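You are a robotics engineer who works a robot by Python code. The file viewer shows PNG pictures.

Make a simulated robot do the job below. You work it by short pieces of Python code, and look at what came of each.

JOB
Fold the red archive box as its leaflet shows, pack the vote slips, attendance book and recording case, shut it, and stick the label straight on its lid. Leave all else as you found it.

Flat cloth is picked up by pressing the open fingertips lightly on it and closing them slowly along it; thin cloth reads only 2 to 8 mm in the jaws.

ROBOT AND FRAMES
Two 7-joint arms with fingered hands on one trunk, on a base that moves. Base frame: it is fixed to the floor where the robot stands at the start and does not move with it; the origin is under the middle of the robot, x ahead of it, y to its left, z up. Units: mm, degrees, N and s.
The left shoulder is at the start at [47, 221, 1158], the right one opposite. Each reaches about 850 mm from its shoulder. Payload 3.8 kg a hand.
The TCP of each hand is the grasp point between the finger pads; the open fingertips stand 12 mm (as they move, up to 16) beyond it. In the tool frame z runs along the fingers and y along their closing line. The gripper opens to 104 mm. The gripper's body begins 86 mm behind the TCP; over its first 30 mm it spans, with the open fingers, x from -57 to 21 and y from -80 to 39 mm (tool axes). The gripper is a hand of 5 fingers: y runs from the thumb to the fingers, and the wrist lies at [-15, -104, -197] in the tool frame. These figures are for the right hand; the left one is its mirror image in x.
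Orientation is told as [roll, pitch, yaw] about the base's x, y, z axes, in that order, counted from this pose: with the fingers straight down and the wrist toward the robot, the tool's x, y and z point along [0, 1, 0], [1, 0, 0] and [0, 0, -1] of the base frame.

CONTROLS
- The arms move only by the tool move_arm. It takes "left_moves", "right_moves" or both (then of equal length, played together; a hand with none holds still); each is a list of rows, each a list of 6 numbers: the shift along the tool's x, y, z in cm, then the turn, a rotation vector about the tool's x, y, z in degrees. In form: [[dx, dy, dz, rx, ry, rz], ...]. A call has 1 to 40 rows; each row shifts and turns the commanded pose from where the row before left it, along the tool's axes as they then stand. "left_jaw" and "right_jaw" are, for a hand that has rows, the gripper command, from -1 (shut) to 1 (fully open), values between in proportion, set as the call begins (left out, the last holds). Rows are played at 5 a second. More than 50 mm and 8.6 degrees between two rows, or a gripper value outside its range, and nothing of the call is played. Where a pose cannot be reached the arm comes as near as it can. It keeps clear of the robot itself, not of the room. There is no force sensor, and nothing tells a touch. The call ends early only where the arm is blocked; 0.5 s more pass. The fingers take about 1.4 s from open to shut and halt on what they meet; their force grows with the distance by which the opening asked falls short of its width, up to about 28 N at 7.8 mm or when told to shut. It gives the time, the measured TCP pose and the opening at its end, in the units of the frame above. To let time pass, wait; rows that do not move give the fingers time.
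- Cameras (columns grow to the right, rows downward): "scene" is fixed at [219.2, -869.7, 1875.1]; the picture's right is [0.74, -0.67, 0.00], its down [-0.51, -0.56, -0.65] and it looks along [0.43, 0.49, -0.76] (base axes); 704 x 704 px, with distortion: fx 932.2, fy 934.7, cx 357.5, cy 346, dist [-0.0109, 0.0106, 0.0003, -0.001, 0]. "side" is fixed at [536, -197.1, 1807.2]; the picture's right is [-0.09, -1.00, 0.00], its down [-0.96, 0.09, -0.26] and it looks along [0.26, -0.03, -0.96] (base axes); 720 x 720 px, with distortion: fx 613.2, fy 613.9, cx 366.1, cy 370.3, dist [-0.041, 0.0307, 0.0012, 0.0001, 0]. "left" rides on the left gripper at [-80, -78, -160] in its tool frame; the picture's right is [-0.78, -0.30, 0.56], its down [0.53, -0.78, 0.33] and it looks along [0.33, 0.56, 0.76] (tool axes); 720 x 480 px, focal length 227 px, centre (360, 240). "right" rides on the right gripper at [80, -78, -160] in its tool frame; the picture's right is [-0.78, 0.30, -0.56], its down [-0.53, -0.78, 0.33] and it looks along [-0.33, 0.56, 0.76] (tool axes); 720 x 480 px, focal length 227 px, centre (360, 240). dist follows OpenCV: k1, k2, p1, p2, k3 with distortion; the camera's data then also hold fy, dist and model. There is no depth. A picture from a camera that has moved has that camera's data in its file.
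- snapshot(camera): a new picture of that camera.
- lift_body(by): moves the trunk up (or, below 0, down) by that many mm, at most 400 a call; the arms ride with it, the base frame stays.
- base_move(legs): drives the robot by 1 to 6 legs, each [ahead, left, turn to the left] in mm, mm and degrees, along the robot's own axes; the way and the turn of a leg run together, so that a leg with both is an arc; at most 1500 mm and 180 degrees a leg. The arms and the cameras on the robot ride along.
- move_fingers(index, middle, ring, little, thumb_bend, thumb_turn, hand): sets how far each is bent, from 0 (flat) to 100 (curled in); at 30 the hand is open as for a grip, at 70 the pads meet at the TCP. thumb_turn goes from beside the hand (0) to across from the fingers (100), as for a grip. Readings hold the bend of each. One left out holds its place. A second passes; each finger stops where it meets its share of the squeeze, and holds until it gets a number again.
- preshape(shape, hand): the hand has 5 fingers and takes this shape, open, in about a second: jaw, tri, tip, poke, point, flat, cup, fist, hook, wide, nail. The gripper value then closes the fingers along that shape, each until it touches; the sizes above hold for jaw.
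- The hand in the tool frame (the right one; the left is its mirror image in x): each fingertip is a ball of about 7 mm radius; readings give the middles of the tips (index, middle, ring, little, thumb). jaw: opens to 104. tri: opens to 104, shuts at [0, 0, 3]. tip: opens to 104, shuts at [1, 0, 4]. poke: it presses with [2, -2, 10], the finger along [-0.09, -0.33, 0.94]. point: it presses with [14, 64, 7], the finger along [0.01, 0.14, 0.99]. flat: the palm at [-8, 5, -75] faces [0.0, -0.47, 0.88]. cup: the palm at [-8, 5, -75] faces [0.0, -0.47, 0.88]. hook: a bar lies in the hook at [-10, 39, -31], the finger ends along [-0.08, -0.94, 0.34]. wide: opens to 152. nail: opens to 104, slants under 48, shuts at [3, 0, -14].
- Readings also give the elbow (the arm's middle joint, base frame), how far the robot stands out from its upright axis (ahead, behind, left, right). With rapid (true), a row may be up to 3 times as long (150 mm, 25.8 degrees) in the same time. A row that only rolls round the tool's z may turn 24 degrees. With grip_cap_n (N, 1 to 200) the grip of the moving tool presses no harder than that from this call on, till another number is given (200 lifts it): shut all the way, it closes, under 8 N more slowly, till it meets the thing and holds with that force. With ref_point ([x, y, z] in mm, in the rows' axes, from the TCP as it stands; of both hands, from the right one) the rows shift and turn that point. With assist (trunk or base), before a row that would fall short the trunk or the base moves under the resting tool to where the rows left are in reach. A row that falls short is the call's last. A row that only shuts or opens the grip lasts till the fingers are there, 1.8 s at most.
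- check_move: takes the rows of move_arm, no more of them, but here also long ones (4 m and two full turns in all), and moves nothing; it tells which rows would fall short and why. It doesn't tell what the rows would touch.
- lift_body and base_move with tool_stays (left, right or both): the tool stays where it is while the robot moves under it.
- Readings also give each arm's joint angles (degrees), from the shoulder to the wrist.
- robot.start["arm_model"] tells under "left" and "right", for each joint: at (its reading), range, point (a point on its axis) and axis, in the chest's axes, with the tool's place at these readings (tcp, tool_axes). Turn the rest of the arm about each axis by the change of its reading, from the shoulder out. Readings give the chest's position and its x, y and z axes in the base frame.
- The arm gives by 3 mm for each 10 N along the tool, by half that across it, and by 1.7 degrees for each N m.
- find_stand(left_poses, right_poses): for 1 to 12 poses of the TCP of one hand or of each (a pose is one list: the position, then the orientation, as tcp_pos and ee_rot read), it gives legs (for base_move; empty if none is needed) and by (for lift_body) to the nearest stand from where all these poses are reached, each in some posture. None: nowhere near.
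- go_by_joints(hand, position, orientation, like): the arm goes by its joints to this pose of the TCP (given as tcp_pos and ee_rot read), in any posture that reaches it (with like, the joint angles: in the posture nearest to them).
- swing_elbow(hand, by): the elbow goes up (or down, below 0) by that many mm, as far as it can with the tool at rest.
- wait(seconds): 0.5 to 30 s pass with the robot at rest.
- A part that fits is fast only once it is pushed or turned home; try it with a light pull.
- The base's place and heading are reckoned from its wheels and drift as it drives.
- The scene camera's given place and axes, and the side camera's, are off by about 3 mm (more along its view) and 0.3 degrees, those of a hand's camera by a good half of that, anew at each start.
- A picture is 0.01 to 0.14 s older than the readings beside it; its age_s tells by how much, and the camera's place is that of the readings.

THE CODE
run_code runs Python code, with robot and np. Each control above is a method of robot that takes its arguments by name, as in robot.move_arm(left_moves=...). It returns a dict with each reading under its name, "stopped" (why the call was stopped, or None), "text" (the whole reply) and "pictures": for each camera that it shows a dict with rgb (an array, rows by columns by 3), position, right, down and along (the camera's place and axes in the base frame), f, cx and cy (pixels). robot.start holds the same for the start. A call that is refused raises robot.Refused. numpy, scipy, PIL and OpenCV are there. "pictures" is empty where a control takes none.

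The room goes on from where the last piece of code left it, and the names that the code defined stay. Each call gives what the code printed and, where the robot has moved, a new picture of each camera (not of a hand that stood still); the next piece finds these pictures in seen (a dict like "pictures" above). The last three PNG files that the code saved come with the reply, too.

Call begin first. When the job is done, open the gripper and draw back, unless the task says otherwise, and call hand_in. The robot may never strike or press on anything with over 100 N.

Request:
begin()

```text
The code runs in /workdir/runs/start0.
time_s: 0.0
left_tcp_pos: [492.0, -65.9, 944.2]
left_ee_rot: [0.0, 0.0, 0.0]
left_finger_gap: 104.1
left_shape: jaw
left_bend: [30.0, 30.0, 30.0, 30.0, 30.0, 97.0]
left_fingertips: [[-5.9, 57.9, 2.5], [10.9, 58.8, 4.0], [27.9, 59.5, 0.0], [43.3, 57.0, -19.4], [-0.1, -59.4, 2.3]]
left_joint angles: [48.1, -4.0, -45.8, 102.1, -0.2, -107.5, 45.9]
left_elbow: [250.8, 180.5, 950.0]
right_tcp_pos: [328.1, -414.7, 922.3]
right_ee_rot: [0.1, -0.1, 0.0]
right_finger_gap: 103.6
right_shape: jaw
right_bend: [30.0, 30.0, 30.0, 30.0, 30.0, 97.0]
right_fingertips: [[5.6, 57.6, 2.5], [-10.8, 58.6, 3.6], [-28.8, 59.2, -0.4], [-43.3, 56.8, -18.1], [-0.3, -58.4, 1.6]]
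right_joint angles: [22.8, 141.4, -53.3, 138.9, 54.0, -3.7, 64.0]
right_elbow: [8.0, -421.0, 1366.1]
trunk travel left (down, up): [-235.0, 222.0]
robot x, y, heading: [-1.9, -1.2, -0.0]
stands out: [569.0, 316.0, 290.0, 487.0]
chest position: [6.9, 0.3, 1162.0]
chest axes: [[0.9916, 0.0, -0.1296], [0.0, 1.0, 0.0001], [0.1296, -0.0001, 0.9916]]
at 0 s; pictures: scene, right, left, side
```

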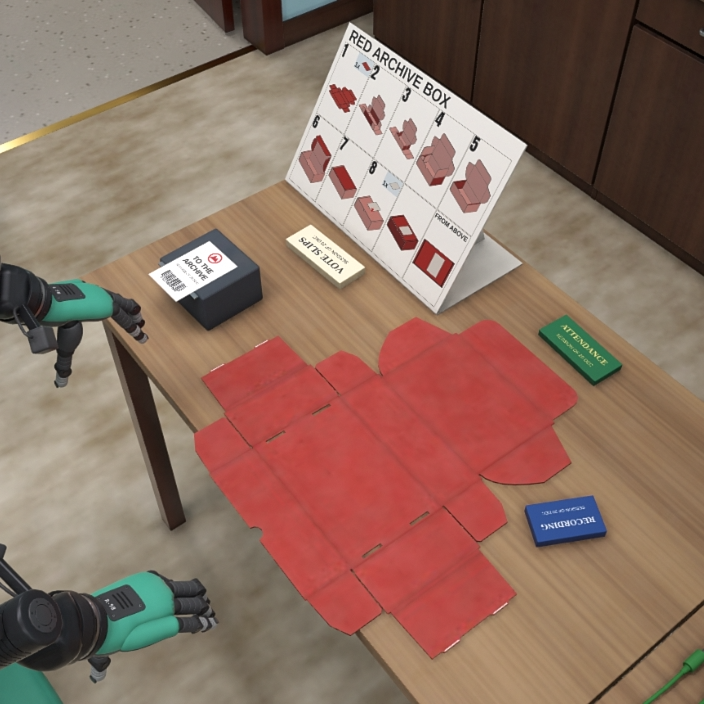

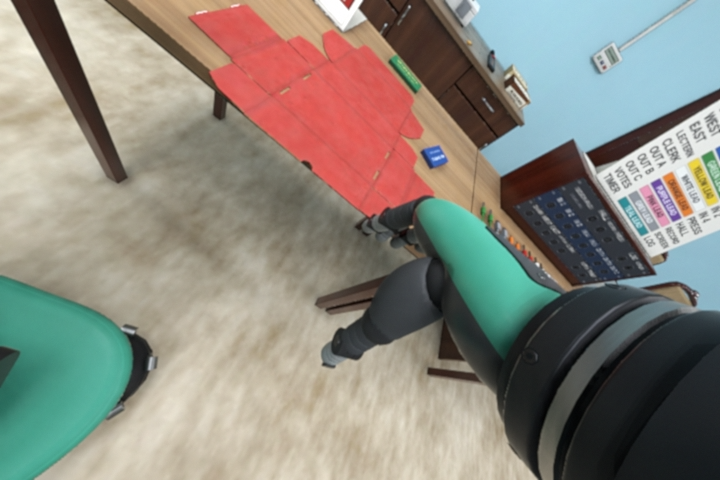

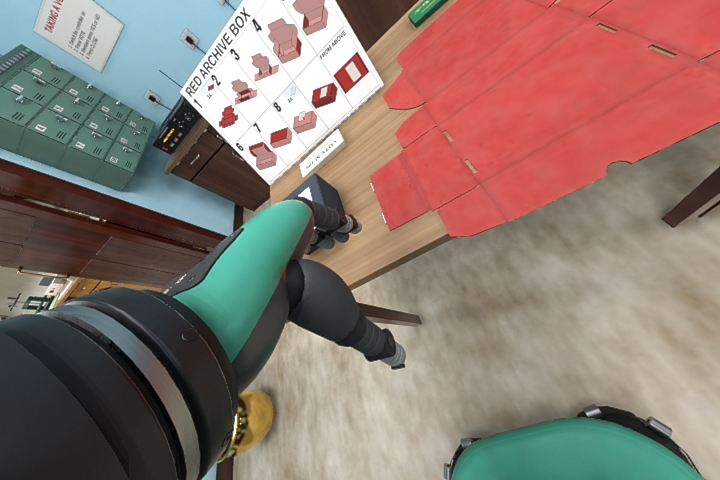

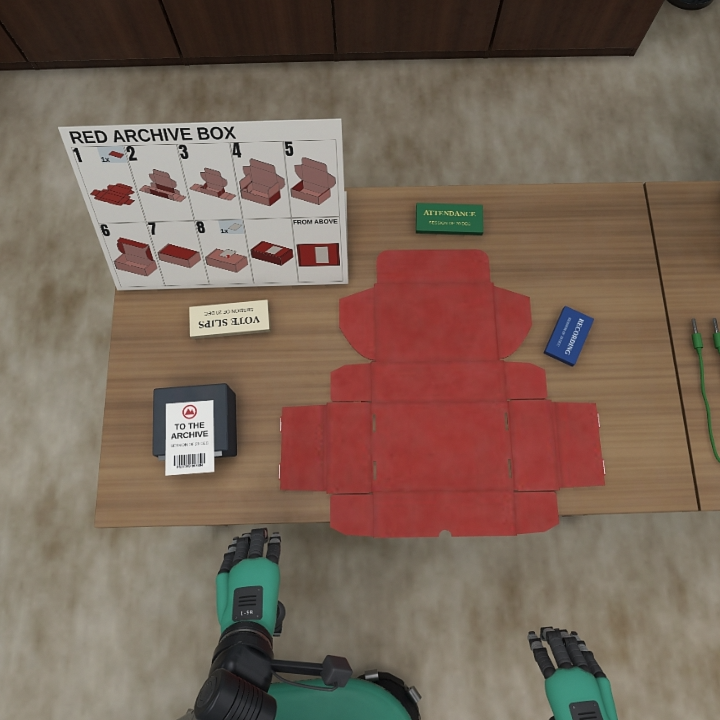

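```python
from PIL import Image
import cv2
print(robot.start.keys())
P=robot.start['pictures']
for k,v in P.items():
    print(k,{a:(b if a!='rgb' else b.shape) for a,b in v.items()})
def crop(img,box,s,name):
    im=Image.fromarray(img).crop(box)
    im=im.resize((int(im.width*s),int(im.height*s)),Image.LANCZOS)
    im.save(name)
crop(P['side']['rgb'],(55,110,355,295),4.5,'a.png')
crop(P['scene']['rgb'],(280,15,535,320),4,'b.png')
crop(P['side']['rgb'],(260,190,640,550),3,'c.png')
print(robot.start['arm_model'])
```

```text
dict_keys(['stopped', 'text', 'time_s', 'left_tcp_pos', 'left_ee_rot', 'left_finger_gap', 'left_shape', 'left_bend', 'left_fingertips', 'left_joint angles', 'left_elbow', 'right_tcp_pos', 'right_ee_rot', 'right_finger_gap', 'right_shape', 'right_bend', 'right_fingertips', 'right_joint angles', 'right_elbow', 'trunk travel left (down, up)', 'robot x, y, heading', 'stands out', 'chest position', 'chest axes', 'pictures', 'arm_model'])
scene {'position': array([ 219.2, -869.7, 1875.1]), 'right': array([ 0.7448, -0.6673,  0.    ]), 'down': array([-0.506 , -0.5648, -0.6519]), 'along': array([ 0.435 ,  0.4856, -0.7583]), 'f': 932.2, 'cx': 357.5, 'cy': 346.0, 'fy': 934.7, 'dist': array([-0.0109,  0.0106,  0.0003, -0.001 ,  0.    ]), 'model': 'radial', 'age_s': 0.087, 'rgb': (704, 704, 3)}
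right {'position': array([ 250.5, -334.6, 1081. ]), 'right': array([ 0.2954, -0.7754,  0.5581]), 'down': array([-0.7772, -0.5348, -0.3316]), 'along': array([ 0.5556, -0.3358, -0.7607]), 'f': 227.3, 'cx': 360.0, 'cy': 240.0, 'age_s': 0.093, 'rgb': (480, 720, 3)}
left {'position': array([ 414.7, -145.2, 1105.3]), 'right': array([-0.297 , -0.7749, -0.558 ]), 'down': array([-0.7765,  0.536 , -0.3311]), 'along': array([ 0.5557,  0.335 , -0.7609]), 'f': 227.3, 'cx': 360.0, 'cy': 240.0, 'age_s': 0.09, 'rgb': (480, 720, 3)}
side {'position': array([ 536. , -197.1, 1807.2]), 'right': array([-0.0948, -0.9955,  0.    ]), 'down': array([-0.9599,  0.0914, -0.2649]), 'along': array([ 0.2637, -0.0251, -0.9643]), 'f': 613.2, 'cx': 366.1, 'cy': 370.3, 'fy': 613.9, 'dist': array([-0.041 ,  0.0307,  0.0012,  0.0001,  0.    ]), 'model': 'radial', 'age_s': 0.072, 'rgb': (720, 720, 3)}
{'left': {'at': [48.06, -4.02, -45.78, 102.13, -0.21, -107.55, 45.86], 'range': [[-66.0, 170.0], [-23.0, 147.0], [-147.0, 147.0], [2.0, 144.0], [-164.0, 164.0], [-115.0, 115.0], [-172.0, 172.0]], 'point': [[39.8, 152.2, 0.2], [39.8, 221.2, 0.2], [104.8, 215.1, -58.2], [269.2, 179.6, -178.1], [320.9, 101.3, -122.5], [379.6, -51.2, 29.2], [418.1, -51.2, -10.1]], 'axis': [[0.0, -1.0, 0.0001], [0.6682, 0.0001, 0.744], [-0.7422, 0.0701, 0.6665], [-0.5152, -0.6957, -0.5005], [-0.2631, 0.6842, -0.6802], [-0.5123, -0.6965, -0.5024], [-0.7002, -0.0001, 0.714]], 'slides': [False, False, False, False, False, False, False], 'tcp': [508.7, -66.2, -152.9], 'tool_axes': [[-0.0002, 1.0, -0.0001], [0.9916, 0.0002, 0.1295], [0.1295, -0.0001, -0.9916]]}, 'right': {'at': [22.82, 141.44, -53.26, 138.87, 53.98, -3.66, 63.99], 'range': [[-66.0, 170.0], [-23.0, 147.0], [-147.0, 147.0], [2.0, 144.0], [-164.0, 164.0], [-115.0, 115.0], [-172.0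, 172.0]], 'point': [[39.8, -151.9, 0.3], [39.8, -221.0, 0.3], [13.2, -275.6, 63.4], [-26.8, -421.5, 204.0], [59.3, -441.6, 140.2], [219.6, -428.8, -14.4], [258.1, -428.8, -53.6]], 'axis': [[0.0, -1.0, 0.0001], [-0.9216, 0.0, -0.388], [-0.3034, -0.6232, 0.7208], [0.5939, 0.4678, 0.6545], [0.7187, 0.0573, -0.693], [0.6418, -0.4383, 0.6293], [0.7001, -0.0002, -0.7141]], 'slides': [False, False, False, False, False, False, False], 'tcp': [348.7, -413.8, -196.4], 'tool_axes': [[0.0, 1.0, -0.0003], [0.9916, 0.0001, 0.1294], [0.1294, -0.0003, -0.9916]]}}
at 0 s; pictures: a.png, b.png, c.png
```

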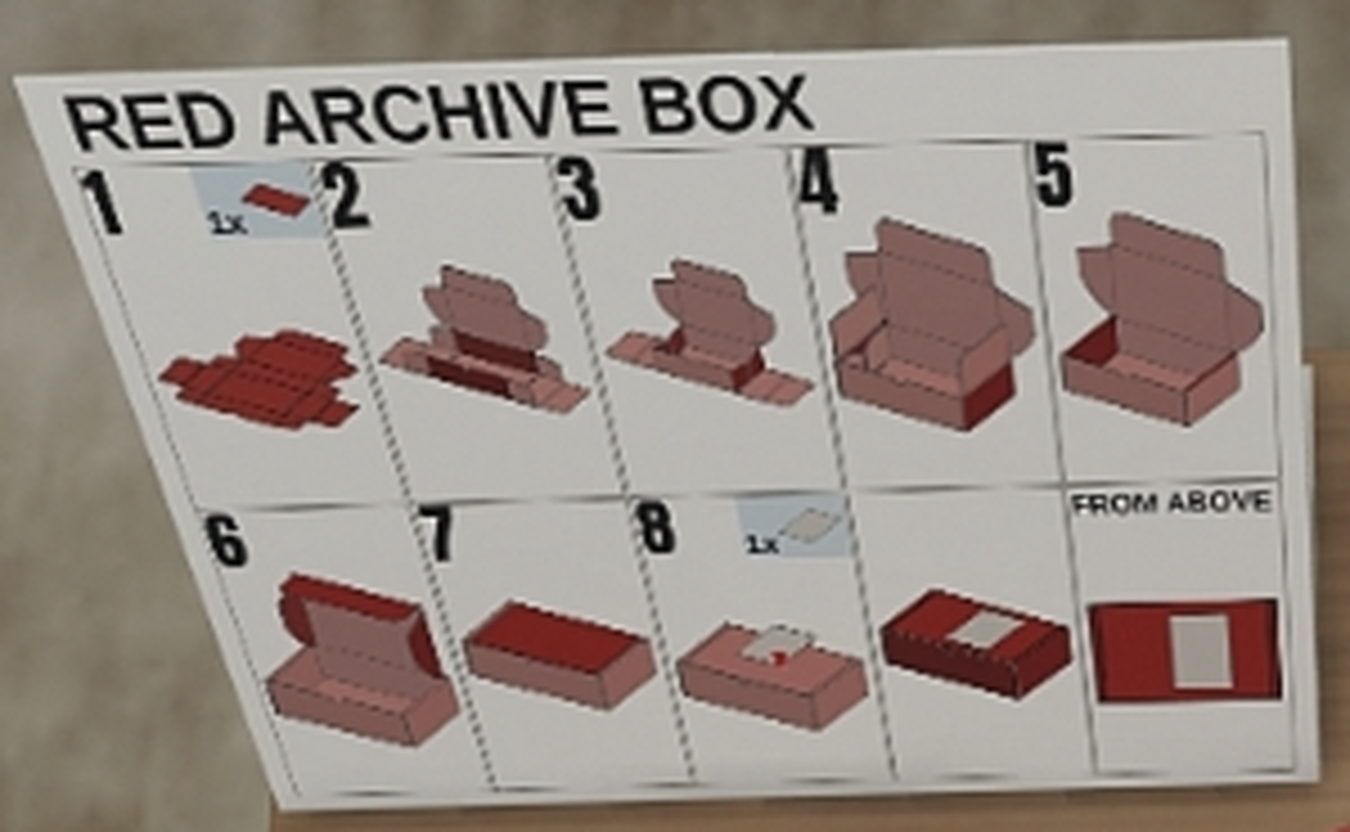

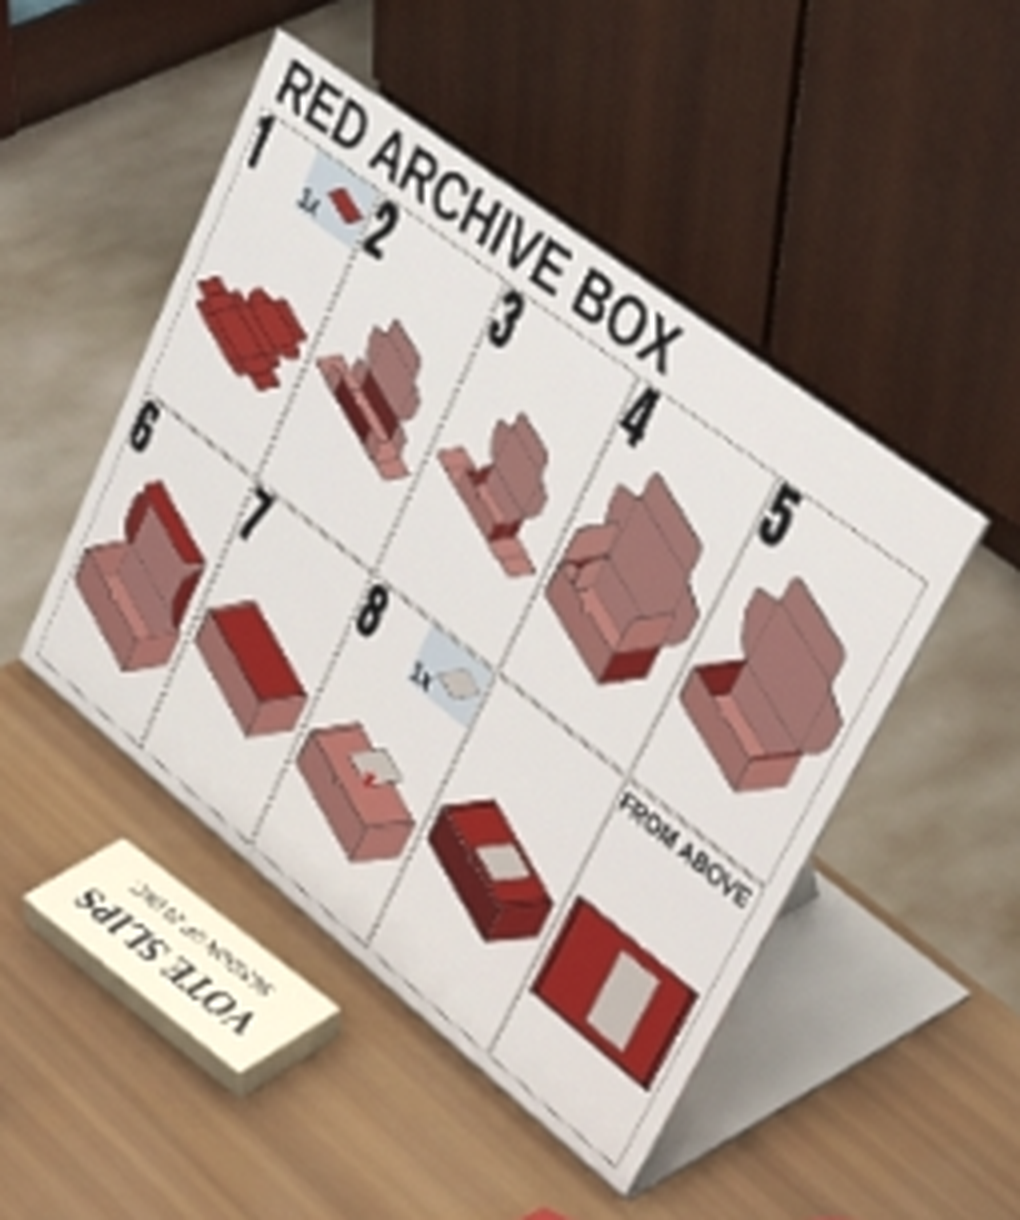

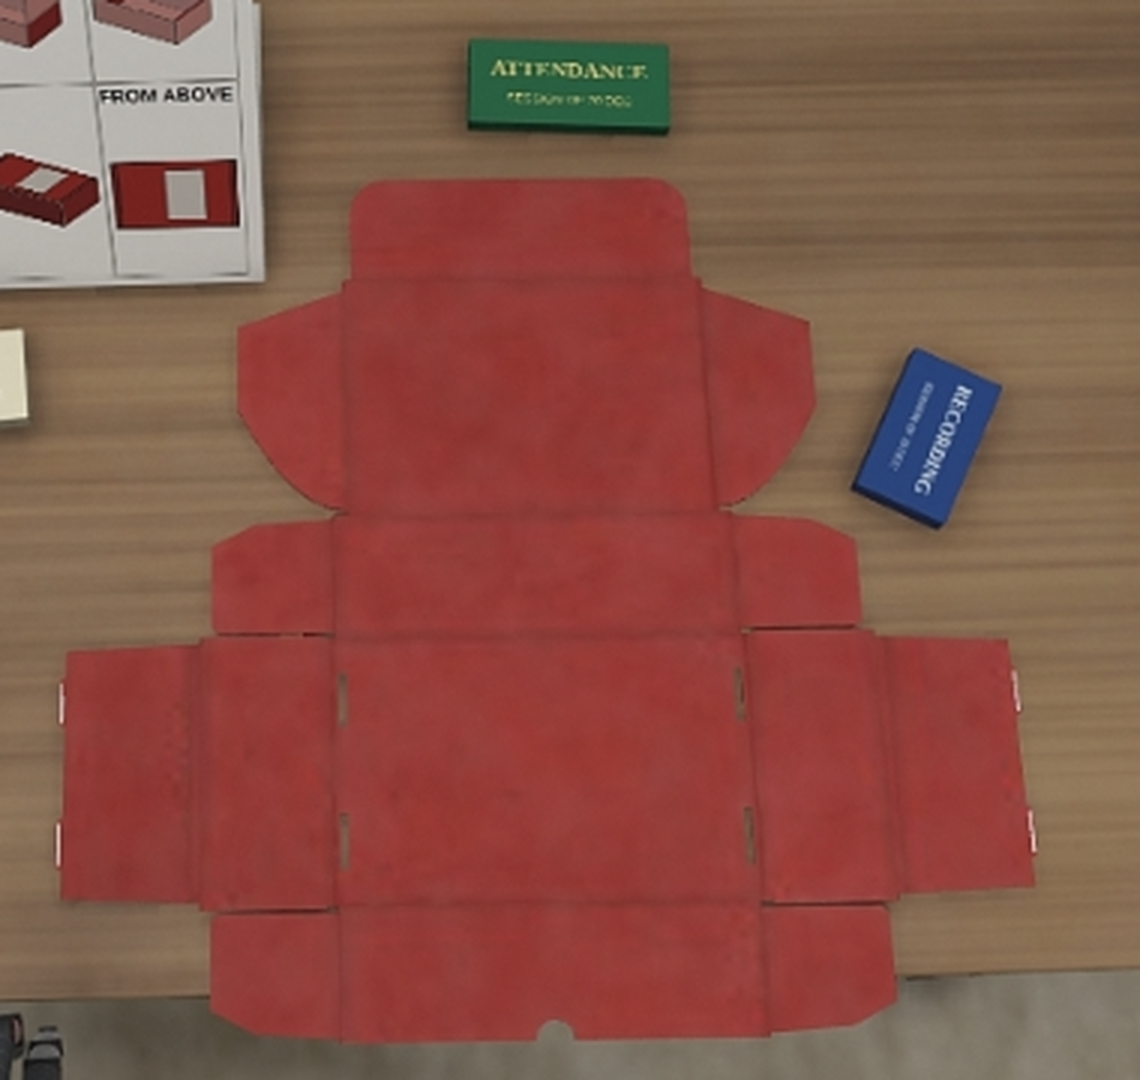

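```python
import time
from scipy.spatial.transform import Rotation as Rot
def camR(c): return np.array([c['right'],c['down'],c['along']])
def camK(c): return np.array([[c['f'],0,c['cx']],[0,c.get('fy',c['f']),c['cy']],[0,0,1.]])
def camD(c): return np.array(c.get('dist',np.zeros(5)),float)
def ray(c,uv):
    p=cv2.undistortPoints(np.array([[uv]],float),camK(c),camD(c))[0,0]
    d=camR(c).T@np.array([p[0],p[1],1.]); return np.array(c['position'],float),d/np.linalg.norm(d)
def proj(c,X):
    X=np.atleast_2d(np.array(X,float)); Xc=(X-c['position'])@camR(c).T
    uv,_=cv2.projectPoints(Xc,np.zeros(3),np.zeros(3),camK(c),camD(c)); return uv[:,0,:]
def onz(c,uv,z):
    o,d=ray(c,uv); return o+d*(z-o[2])/d[2]
def tri(*obs):
    A=np.zeros((3,3));b=np.zeros(3);R=[]
    for c,uv in obs:
        o,d=ray(c,uv);M=np.eye(3)-np.outer(d,d);A+=M;b+=M@o;R.append((o,M))
    X=np.linalg.solve(A,b); return X,[round(float(np.linalg.norm(M@(X-o))),1) for o,M in R]
def ortho(c,z,x0,x1,y0,y1,s=2):
    # top view: up = +x, left=+y
    xs=np.arange(x1,x0,-1/s); ys=np.arange(y1,y0,-1/s)
    XX,YY=np.meshgrid(xs,ys,indexing='ij')
    uv=proj(c,np.stack([XX.ravel(),YY.ravel(),np.full(XX.size,z)],1)).reshape(XX.shape+(2,)).astype(np.float32)
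    return cv2.remap(c['rgb'],uv[...,0],uv[...,1],cv2.INTER_CUBIC)
S,C=P['side'],P['scene']
pairs={'Lfar':((282.3,407.3),(279.5,335.5)),'Lnear':((280.5,490),(201,378)),'Rfar':((595.7,403.3),(516,594)),'Rnear':((604.7,485.3),(433,658)),
'dustR':((529.7,297.3),(571,463)),'dustL':((339.5,299),(416,317)),'notch':((445,530.5),(259,530))}
for k,(a,b) in pairs.items(): print(k,tri((S,a),(C,b)))
crop(C['rgb'],(180,300,600,680),3,'a.png')
```

```text
Lfar (array([764.959238  , -76.65574056, 788.57724653]), [1.7, 1.7])
Lnear (array([626.04553902, -65.00740244, 789.04957313]), [0.4, 0.4])
Rfar (array([ 720.15987469, -609.80246066,  784.00338444]), [0.2, 0.2])
Rnear (array([ 582.99570883, -598.32632766,  784.82034339]), [0.8, 0.8])
dustR (array([ 923.79498785, -529.37557986,  783.40052539]), [0.3, 0.3])
dustL (array([ 951.83189969, -189.26305585,  786.519347  ]), [1.0, 1.0])
notch (array([ 535.26904115, -324.44105643,  787.44627773]), [1.3, 1.3])
at 0 s; pictures: a.png
```

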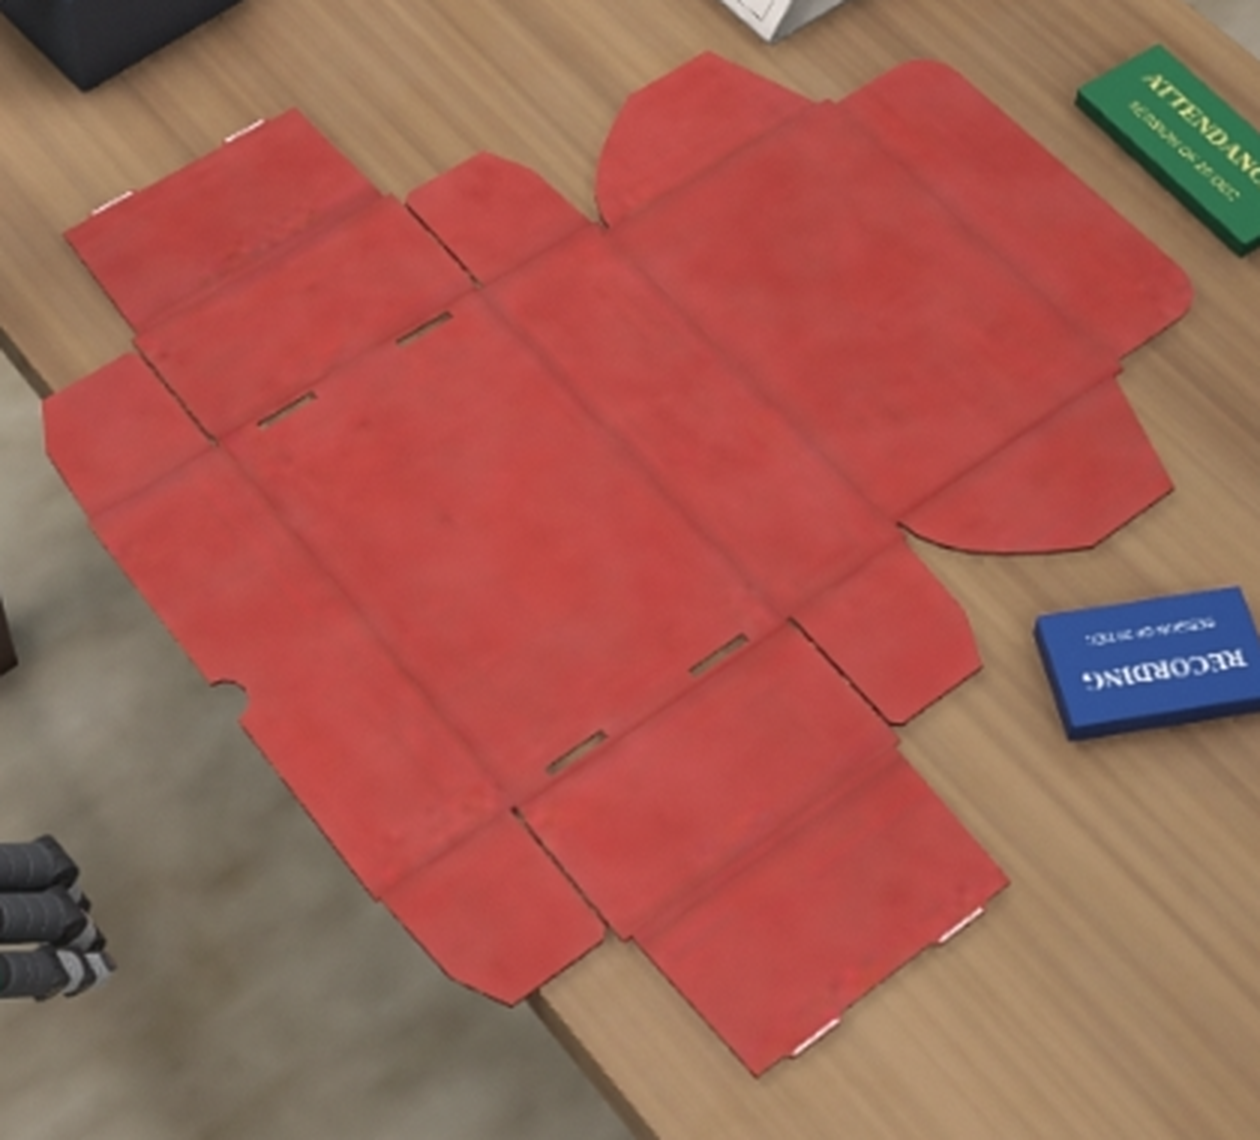

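```python
from PIL import ImageDraw
def orthoimg(c,z,x0,x1,y0,y1,s=2,name=None,grid=50):
    im=Image.fromarray(ortho(c,z,x0,x1,y0,y1,s)); d=ImageDraw.Draw(im)
    if grid:
        for x in np.arange(np.ceil(x0/grid)*grid,x1,grid):
            d.text((0,(x1-x)*s-5),str(int(x)),fill=(255,255,0))
            for y in np.arange(np.ceil(y0/grid)*grid,y1,grid):
                u,v=(y1-y)*s,(x1-x)*s; d.line([u-3,v,u+3,v],fill=(0,255,255)); d.line([u,v-3,u,v+3],fill=(0,255,255))
        for y in np.arange(np.ceil(y0/grid)*grid,y1,grid): d.text(((y1-y)*s-10,0),str(int(y)),fill=(255,255,0))
    if name: im.save(name)
    return im
orthoimg(S,786,490,1200,-700,280,1.5,'a.png')
orthoimg(C,786,490,1200,-700,280,1.5,'b.png')
```

```text
at 0 s; pictures: a.png, b.png
```

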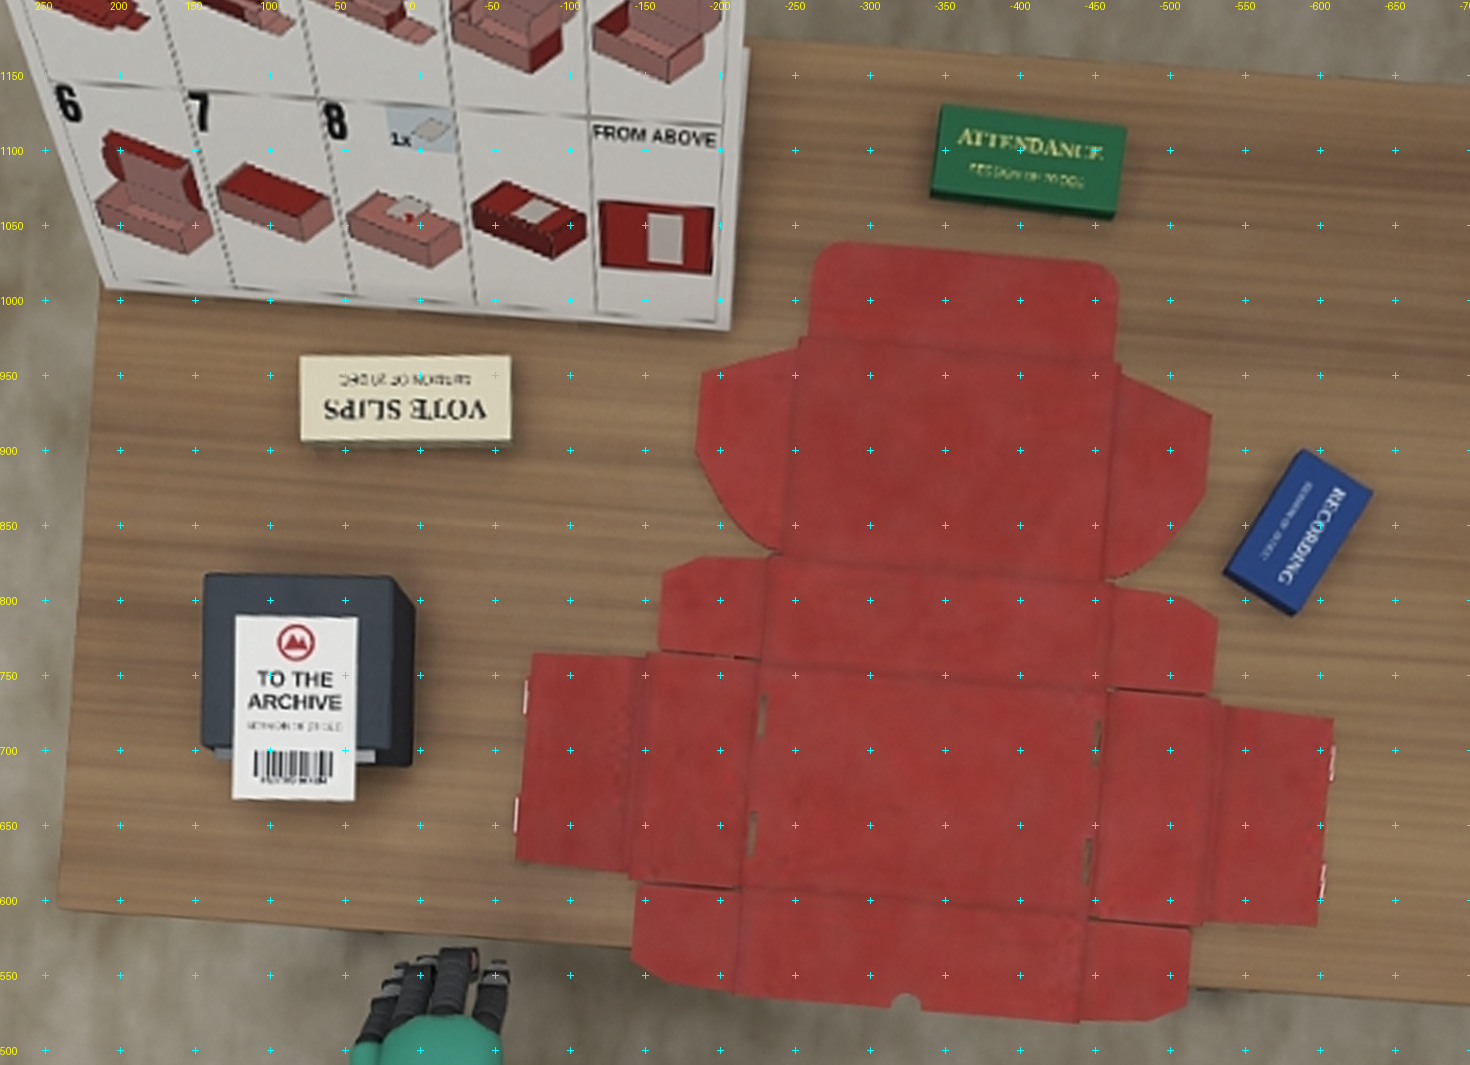

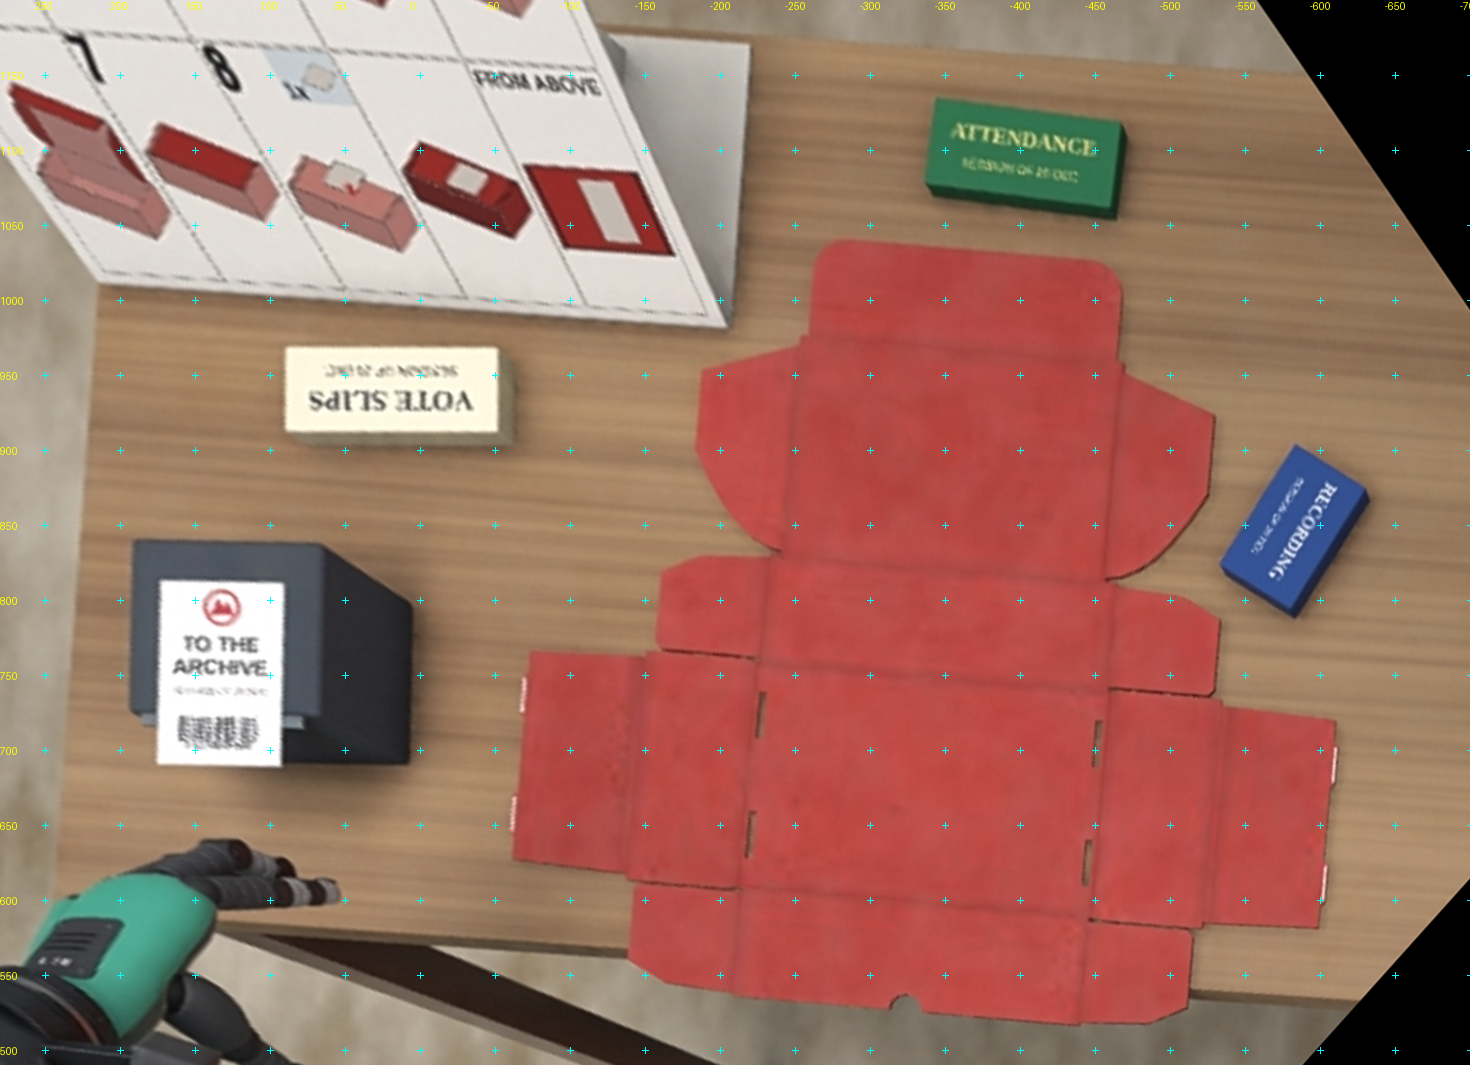

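```python
class Frame:
    def __init__(s,x,y,yaw,z=786.):
        s.o=np.array([x,y,z],float); s.yaw=yaw; s.R=Rot.from_euler('z',yaw,degrees=True).as_matrix()
    def w(s,p): return s.o+np.array(p,float)@s.R.T
    def l(s,p): return (np.array(p,float)-s.o)@s.R
def orthoF(c,F,h,x0,x1,y0,y1,s=2,name=None,grid=25):
    xs=np.arange(x1,x0,-1/s); ys=np.arange(y1,y0,-1/s)
    XX,YY=np.meshgrid(xs,ys,indexing='ij')
    uv=proj(c,F.w(np.stack([XX.ravel(),YY.ravel(),np.full(XX.size,h)],1))).reshape(XX.shape+(2,)).astype(np.float32)
    im=Image.fromarray(cv2.remap(c['rgb'],uv[...,0],uv[...,1],cv2.INTER_CUBIC)); d=ImageDraw.Draw(im)
    if grid:
        for x in np.arange(np.ceil(x0/grid)*grid,x1,grid):
            d.text((0,(x1-x)*s-5),str(int(x)),fill=(255,255,0))
            for y in np.arange(np.ceil(y0/grid)*grid,y1,grid):
                u,v=(y1-y)*s,(x1-x)*s; d.line([u-2,v,u+2,v],fill=(0,255,255)); d.line([u,v-2,u,v+2],fill=(0,255,255))
        for y in np.arange(np.ceil(y0/grid)*grid,y1,grid): d.text(((y1-y)*s-10,0),str(int(y)),fill=(255,255,0))
    if name: im.save(name)
    return im
B=Frame(674.3,-337.3,-4.75)
im=orthoF(C,B,0,-170,380,-290,290,2.5,'a.png')
im=orthoF(S,B,0,-170,380,-290,290,2.5,'b.png')
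```

```text
at 0 s; pictures: a.png, b.png
```

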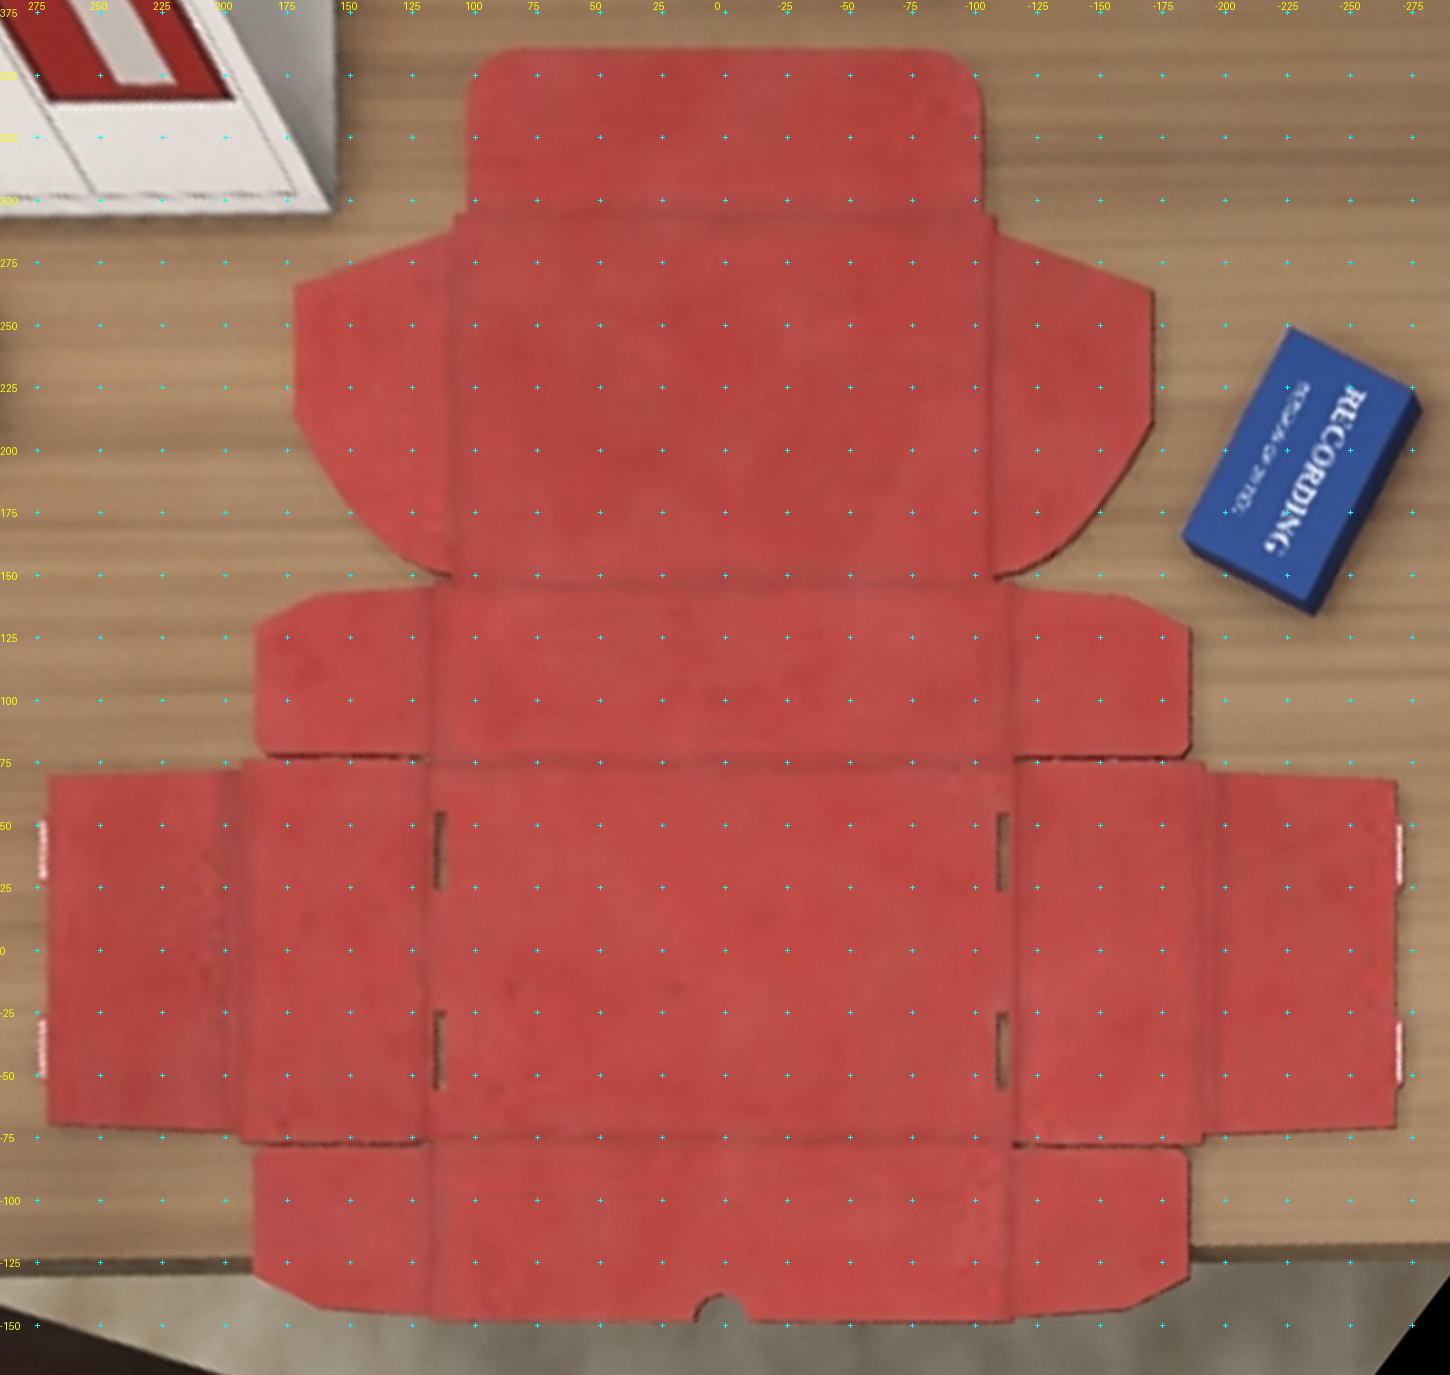

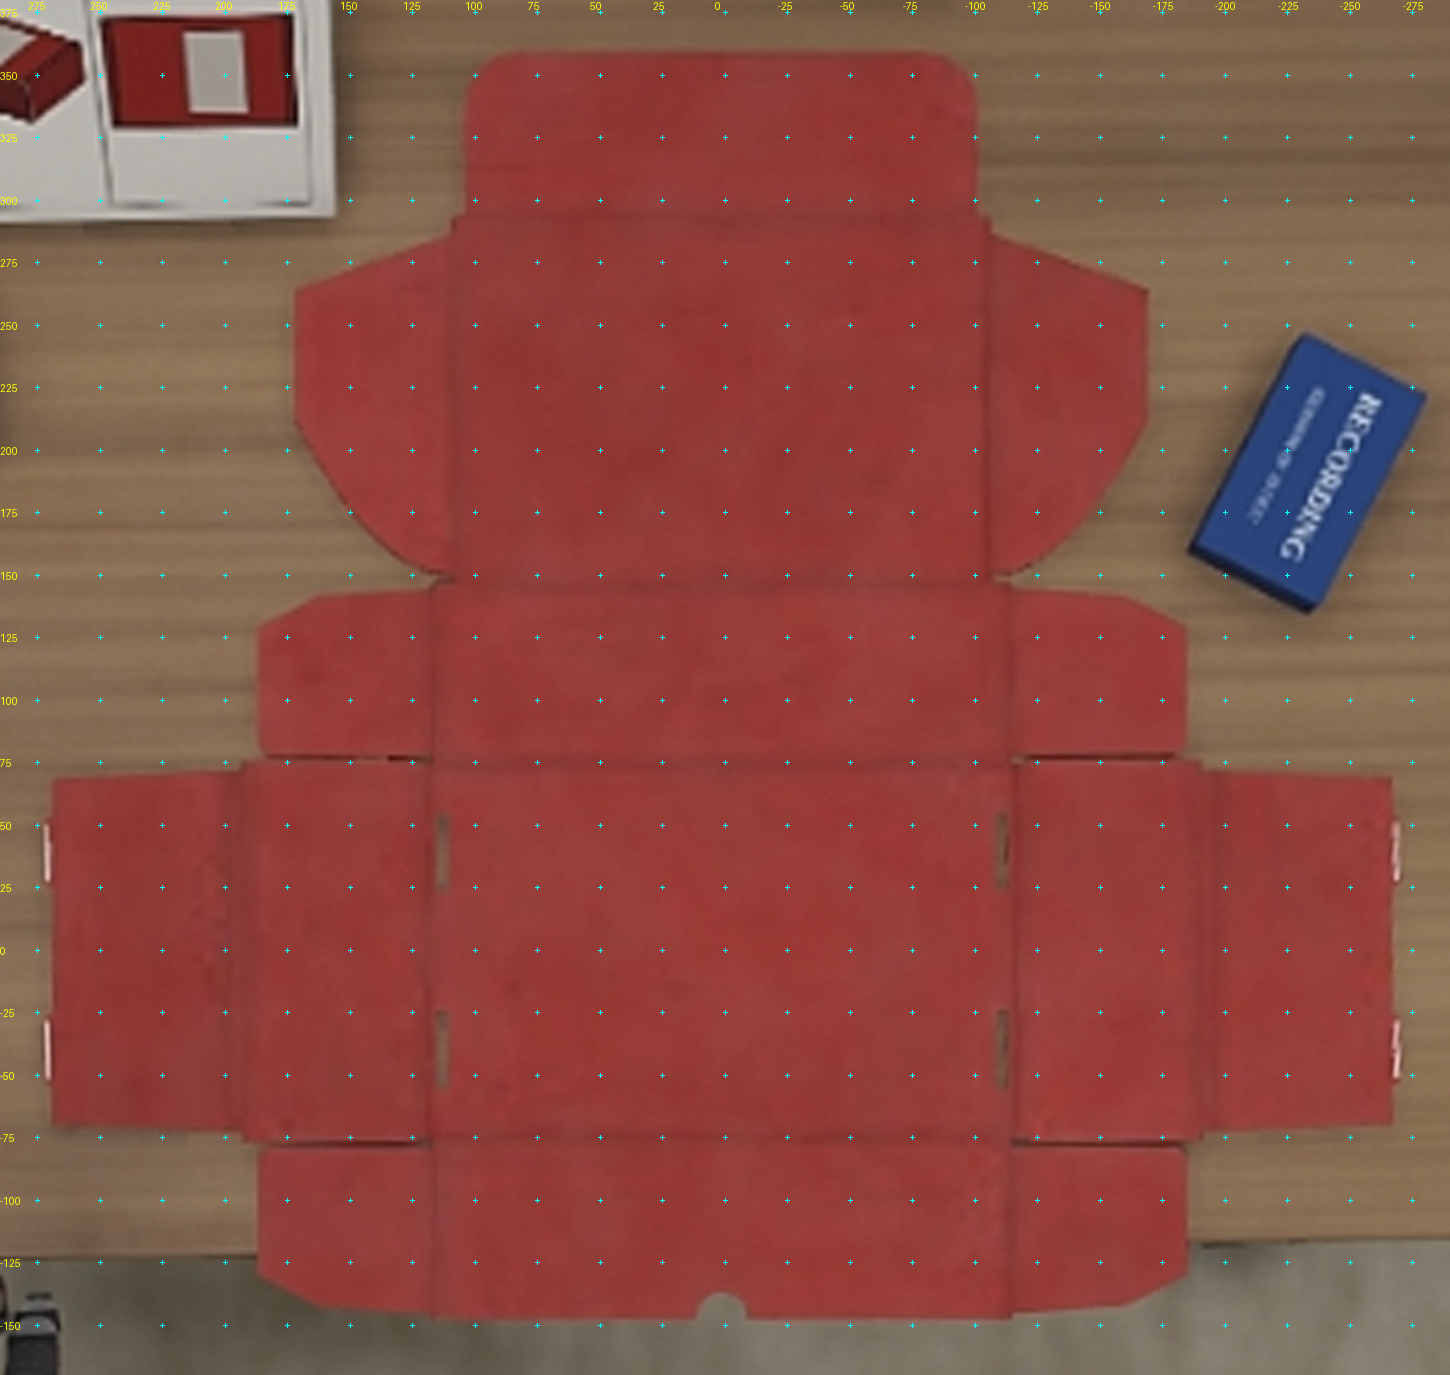

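```python
B=Frame(674.4,-336.0,-4.75)
R0=np.array([[0,1,0],[1,0,0],[0,0,-1.]]).T
def RR(e): return Rot.from_euler('xyz',e,degrees=True).as_matrix()@R0
def EE(R): return Rot.from_matrix(R@R0.T).as_euler('xyz',degrees=True)
def rv(v): return Rot.from_rotvec(np.radians(np.array(v,float))).as_matrix()
def Rx(a): return rv([a,0,0])
def Ry(a): return rv([0,a,0])
def Rz(a): return rv([0,0,a])
ST={'r':robot.start}
def upd(r):
    ST['r']=r
    if r.get('stopped'): print('STOPPED:',r['stopped'])
    return r
def pose(h):
    r=ST['r']; return np.array(r[h+'_tcp_pos'],float),RR(r[h+'_ee_rot'])
def tipsT(h): return np.array(ST['r'][h+'_fingertips'],float)
def tipsW(h):
    p,R=pose(h); return p+tipsT(h)@R.T
np.set_printoptions(precision=1,suppress=True,linewidth=160)
FT={}
for b in [0,15,30,40,50,60,70,85,100]:
    r=upd(robot.move_fingers(index=b,middle=b,ring=b,little=b,thumb_bend=0,thumb_turn=0,hand='right'))
    if b==0: r=upd(robot.wait(seconds=0.5))
    FT[b]=tipsT('right'); print(b,r['right_bend'],r['right_fingertips'])
print(r['text'])
```

```text
0 [9.0, 0.0, 0.0, 9.0, 4.0, 43.0] [[10.2, 85.0, -12.3], [-11.1, 105.8, -19.1], [-32.6, 98.0, -24.2], [-50.9, 69.6, -28.4], [79.0, -70.0, -36.7]]
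15 [14.0, 15.0, 15.0, 14.0, 6.0, 3.0] [[8.4, 79.7, -9.5], [-11.1, 84.6, -2.8], [-30.0, 79.7, -9.2], [-48.0, 67.0, -27.3], [106.3, -46.5, -86.3]]
30 [32.0, 30.0, 30.0, 30.0, 9.0, 1.0] [[6.1, 54.9, 3.6], [-10.4, 58.7, 4.5], [-27.3, 59.7, -0.3], [-44.0, 56.9, -19.2], [108.2, -42.4, -88.2]]
40 [29.0, 40.0, 40.0, 39.0, 7.0, 0.0] [[5.8, 60.3, 1.9], [-11.5, 46.3, 4.6], [-27.3, 47.0, -0.4], [-43.1, 47.6, -15.3], [107.3, -43.7, -88.4]]
50 [49.0, 50.0, 50.0, 41.0, 7.0, 0.0] [[6.2, 34.0, 3.5], [-10.3, 33.2, 4.6], [-26.9, 33.9, 0.1], [-44.7, 44.7, -13.3], [107.5, -44.4, -88.7]]
60 [60.0, 60.0, 60.0, 46.0, 6.0, 0.0] [[6.2, 20.3, 3.6], [-11.6, 19.3, 4.8], [-27.9, 20.8, -0.3], [-46.9, 38.6, -12.1], [107.5, -44.4, -88.7]]
70 [69.0, 69.0, 70.0, 55.0, 6.0, 0.0] [[5.6, 8.7, 3.7], [-11.1, 6.4, 4.3], [-27.3, 8.0, -0.5], [-41.8, 23.3, -8.7], [107.5, -44.4, -88.7]]
85 [77.0, 82.0, 82.0, 65.0, 6.0, 0.0] [[5.0, -9.0, -8.1], [-9.6, -12.4, -19.7], [-23.5, -16.9, -25.4], [-40.8, 10.7, -10.2], [107.5, -44.4, -88.7]]
100 [86.0, 95.0, 95.0, 72.0, 5.0, 0.0] [[3.7, -17.8, -28.6], [-10.5, -15.5, -48.1], [-24.2, -19.6, -53.8], [-39.9, -0.4, -11.5], [107.5, -44.4, -88.7]]
time_s: 12.2
left_tcp_pos: [492.0, -65.9, 944.2]
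left_ee_rot: [0.0, 0.0, 0.0]
left_finger_gap: 104.1
left_shape: jaw
left_bend: [30.0, 30.0, 30.0, 30.0, 30.0, 97.0]
left_fingertips: [[-5.9, 57.9, 2.5], [10.9, 58.8, 4.0], [27.9, 59.5, 0.0], [43.3, 57.0, -19.4], [-0.1, -59.4, 2.3]]
left_joint angles: [48.1, -4.0, -45.8, 102.1, -0.2, -107.5, 45.9]
left_elbow: [250.8, 180.5, 950.0]
right_tcp_pos: [328.1, -414.7, 922.3]
right_ee_rot: [0.1, -0.1, 0.0]
right_finger_gap: 107.6
right_shape: fingers
right_bend: [86.0, 95.0, 95.0, 72.0, 5.0, 0.0]
right_fingertips: [[3.7, -17.8, -28.6], [-10.5, -15.5, -48.1], [-24.2, -19.6, -53.8], [-39.9, -0.4, -11.5], [107.5, -44.4, -88.7]]
right_joint angles: [22.8, 141.4, -53.3, 138.9, 54.0, -3.7, 64.0]
right_elbow: [8.0, -421.0, 1366.1]
trunk travel left (down, up): [-235.0, 222.0]
robot x, y, heading: [-1.9, -1.2, -0.0]
stands out: [569.0, 316.0, 290.0, 487.0]
chest position: [6.9, 0.3, 1162.0]
chest axes: [[0.9916, 0.0, -0.1296], [0.0, 1.0, 0.0001], [0.1296, -0.0001, 0.9916]]
at 12 s; pictures: scene, right, side
```

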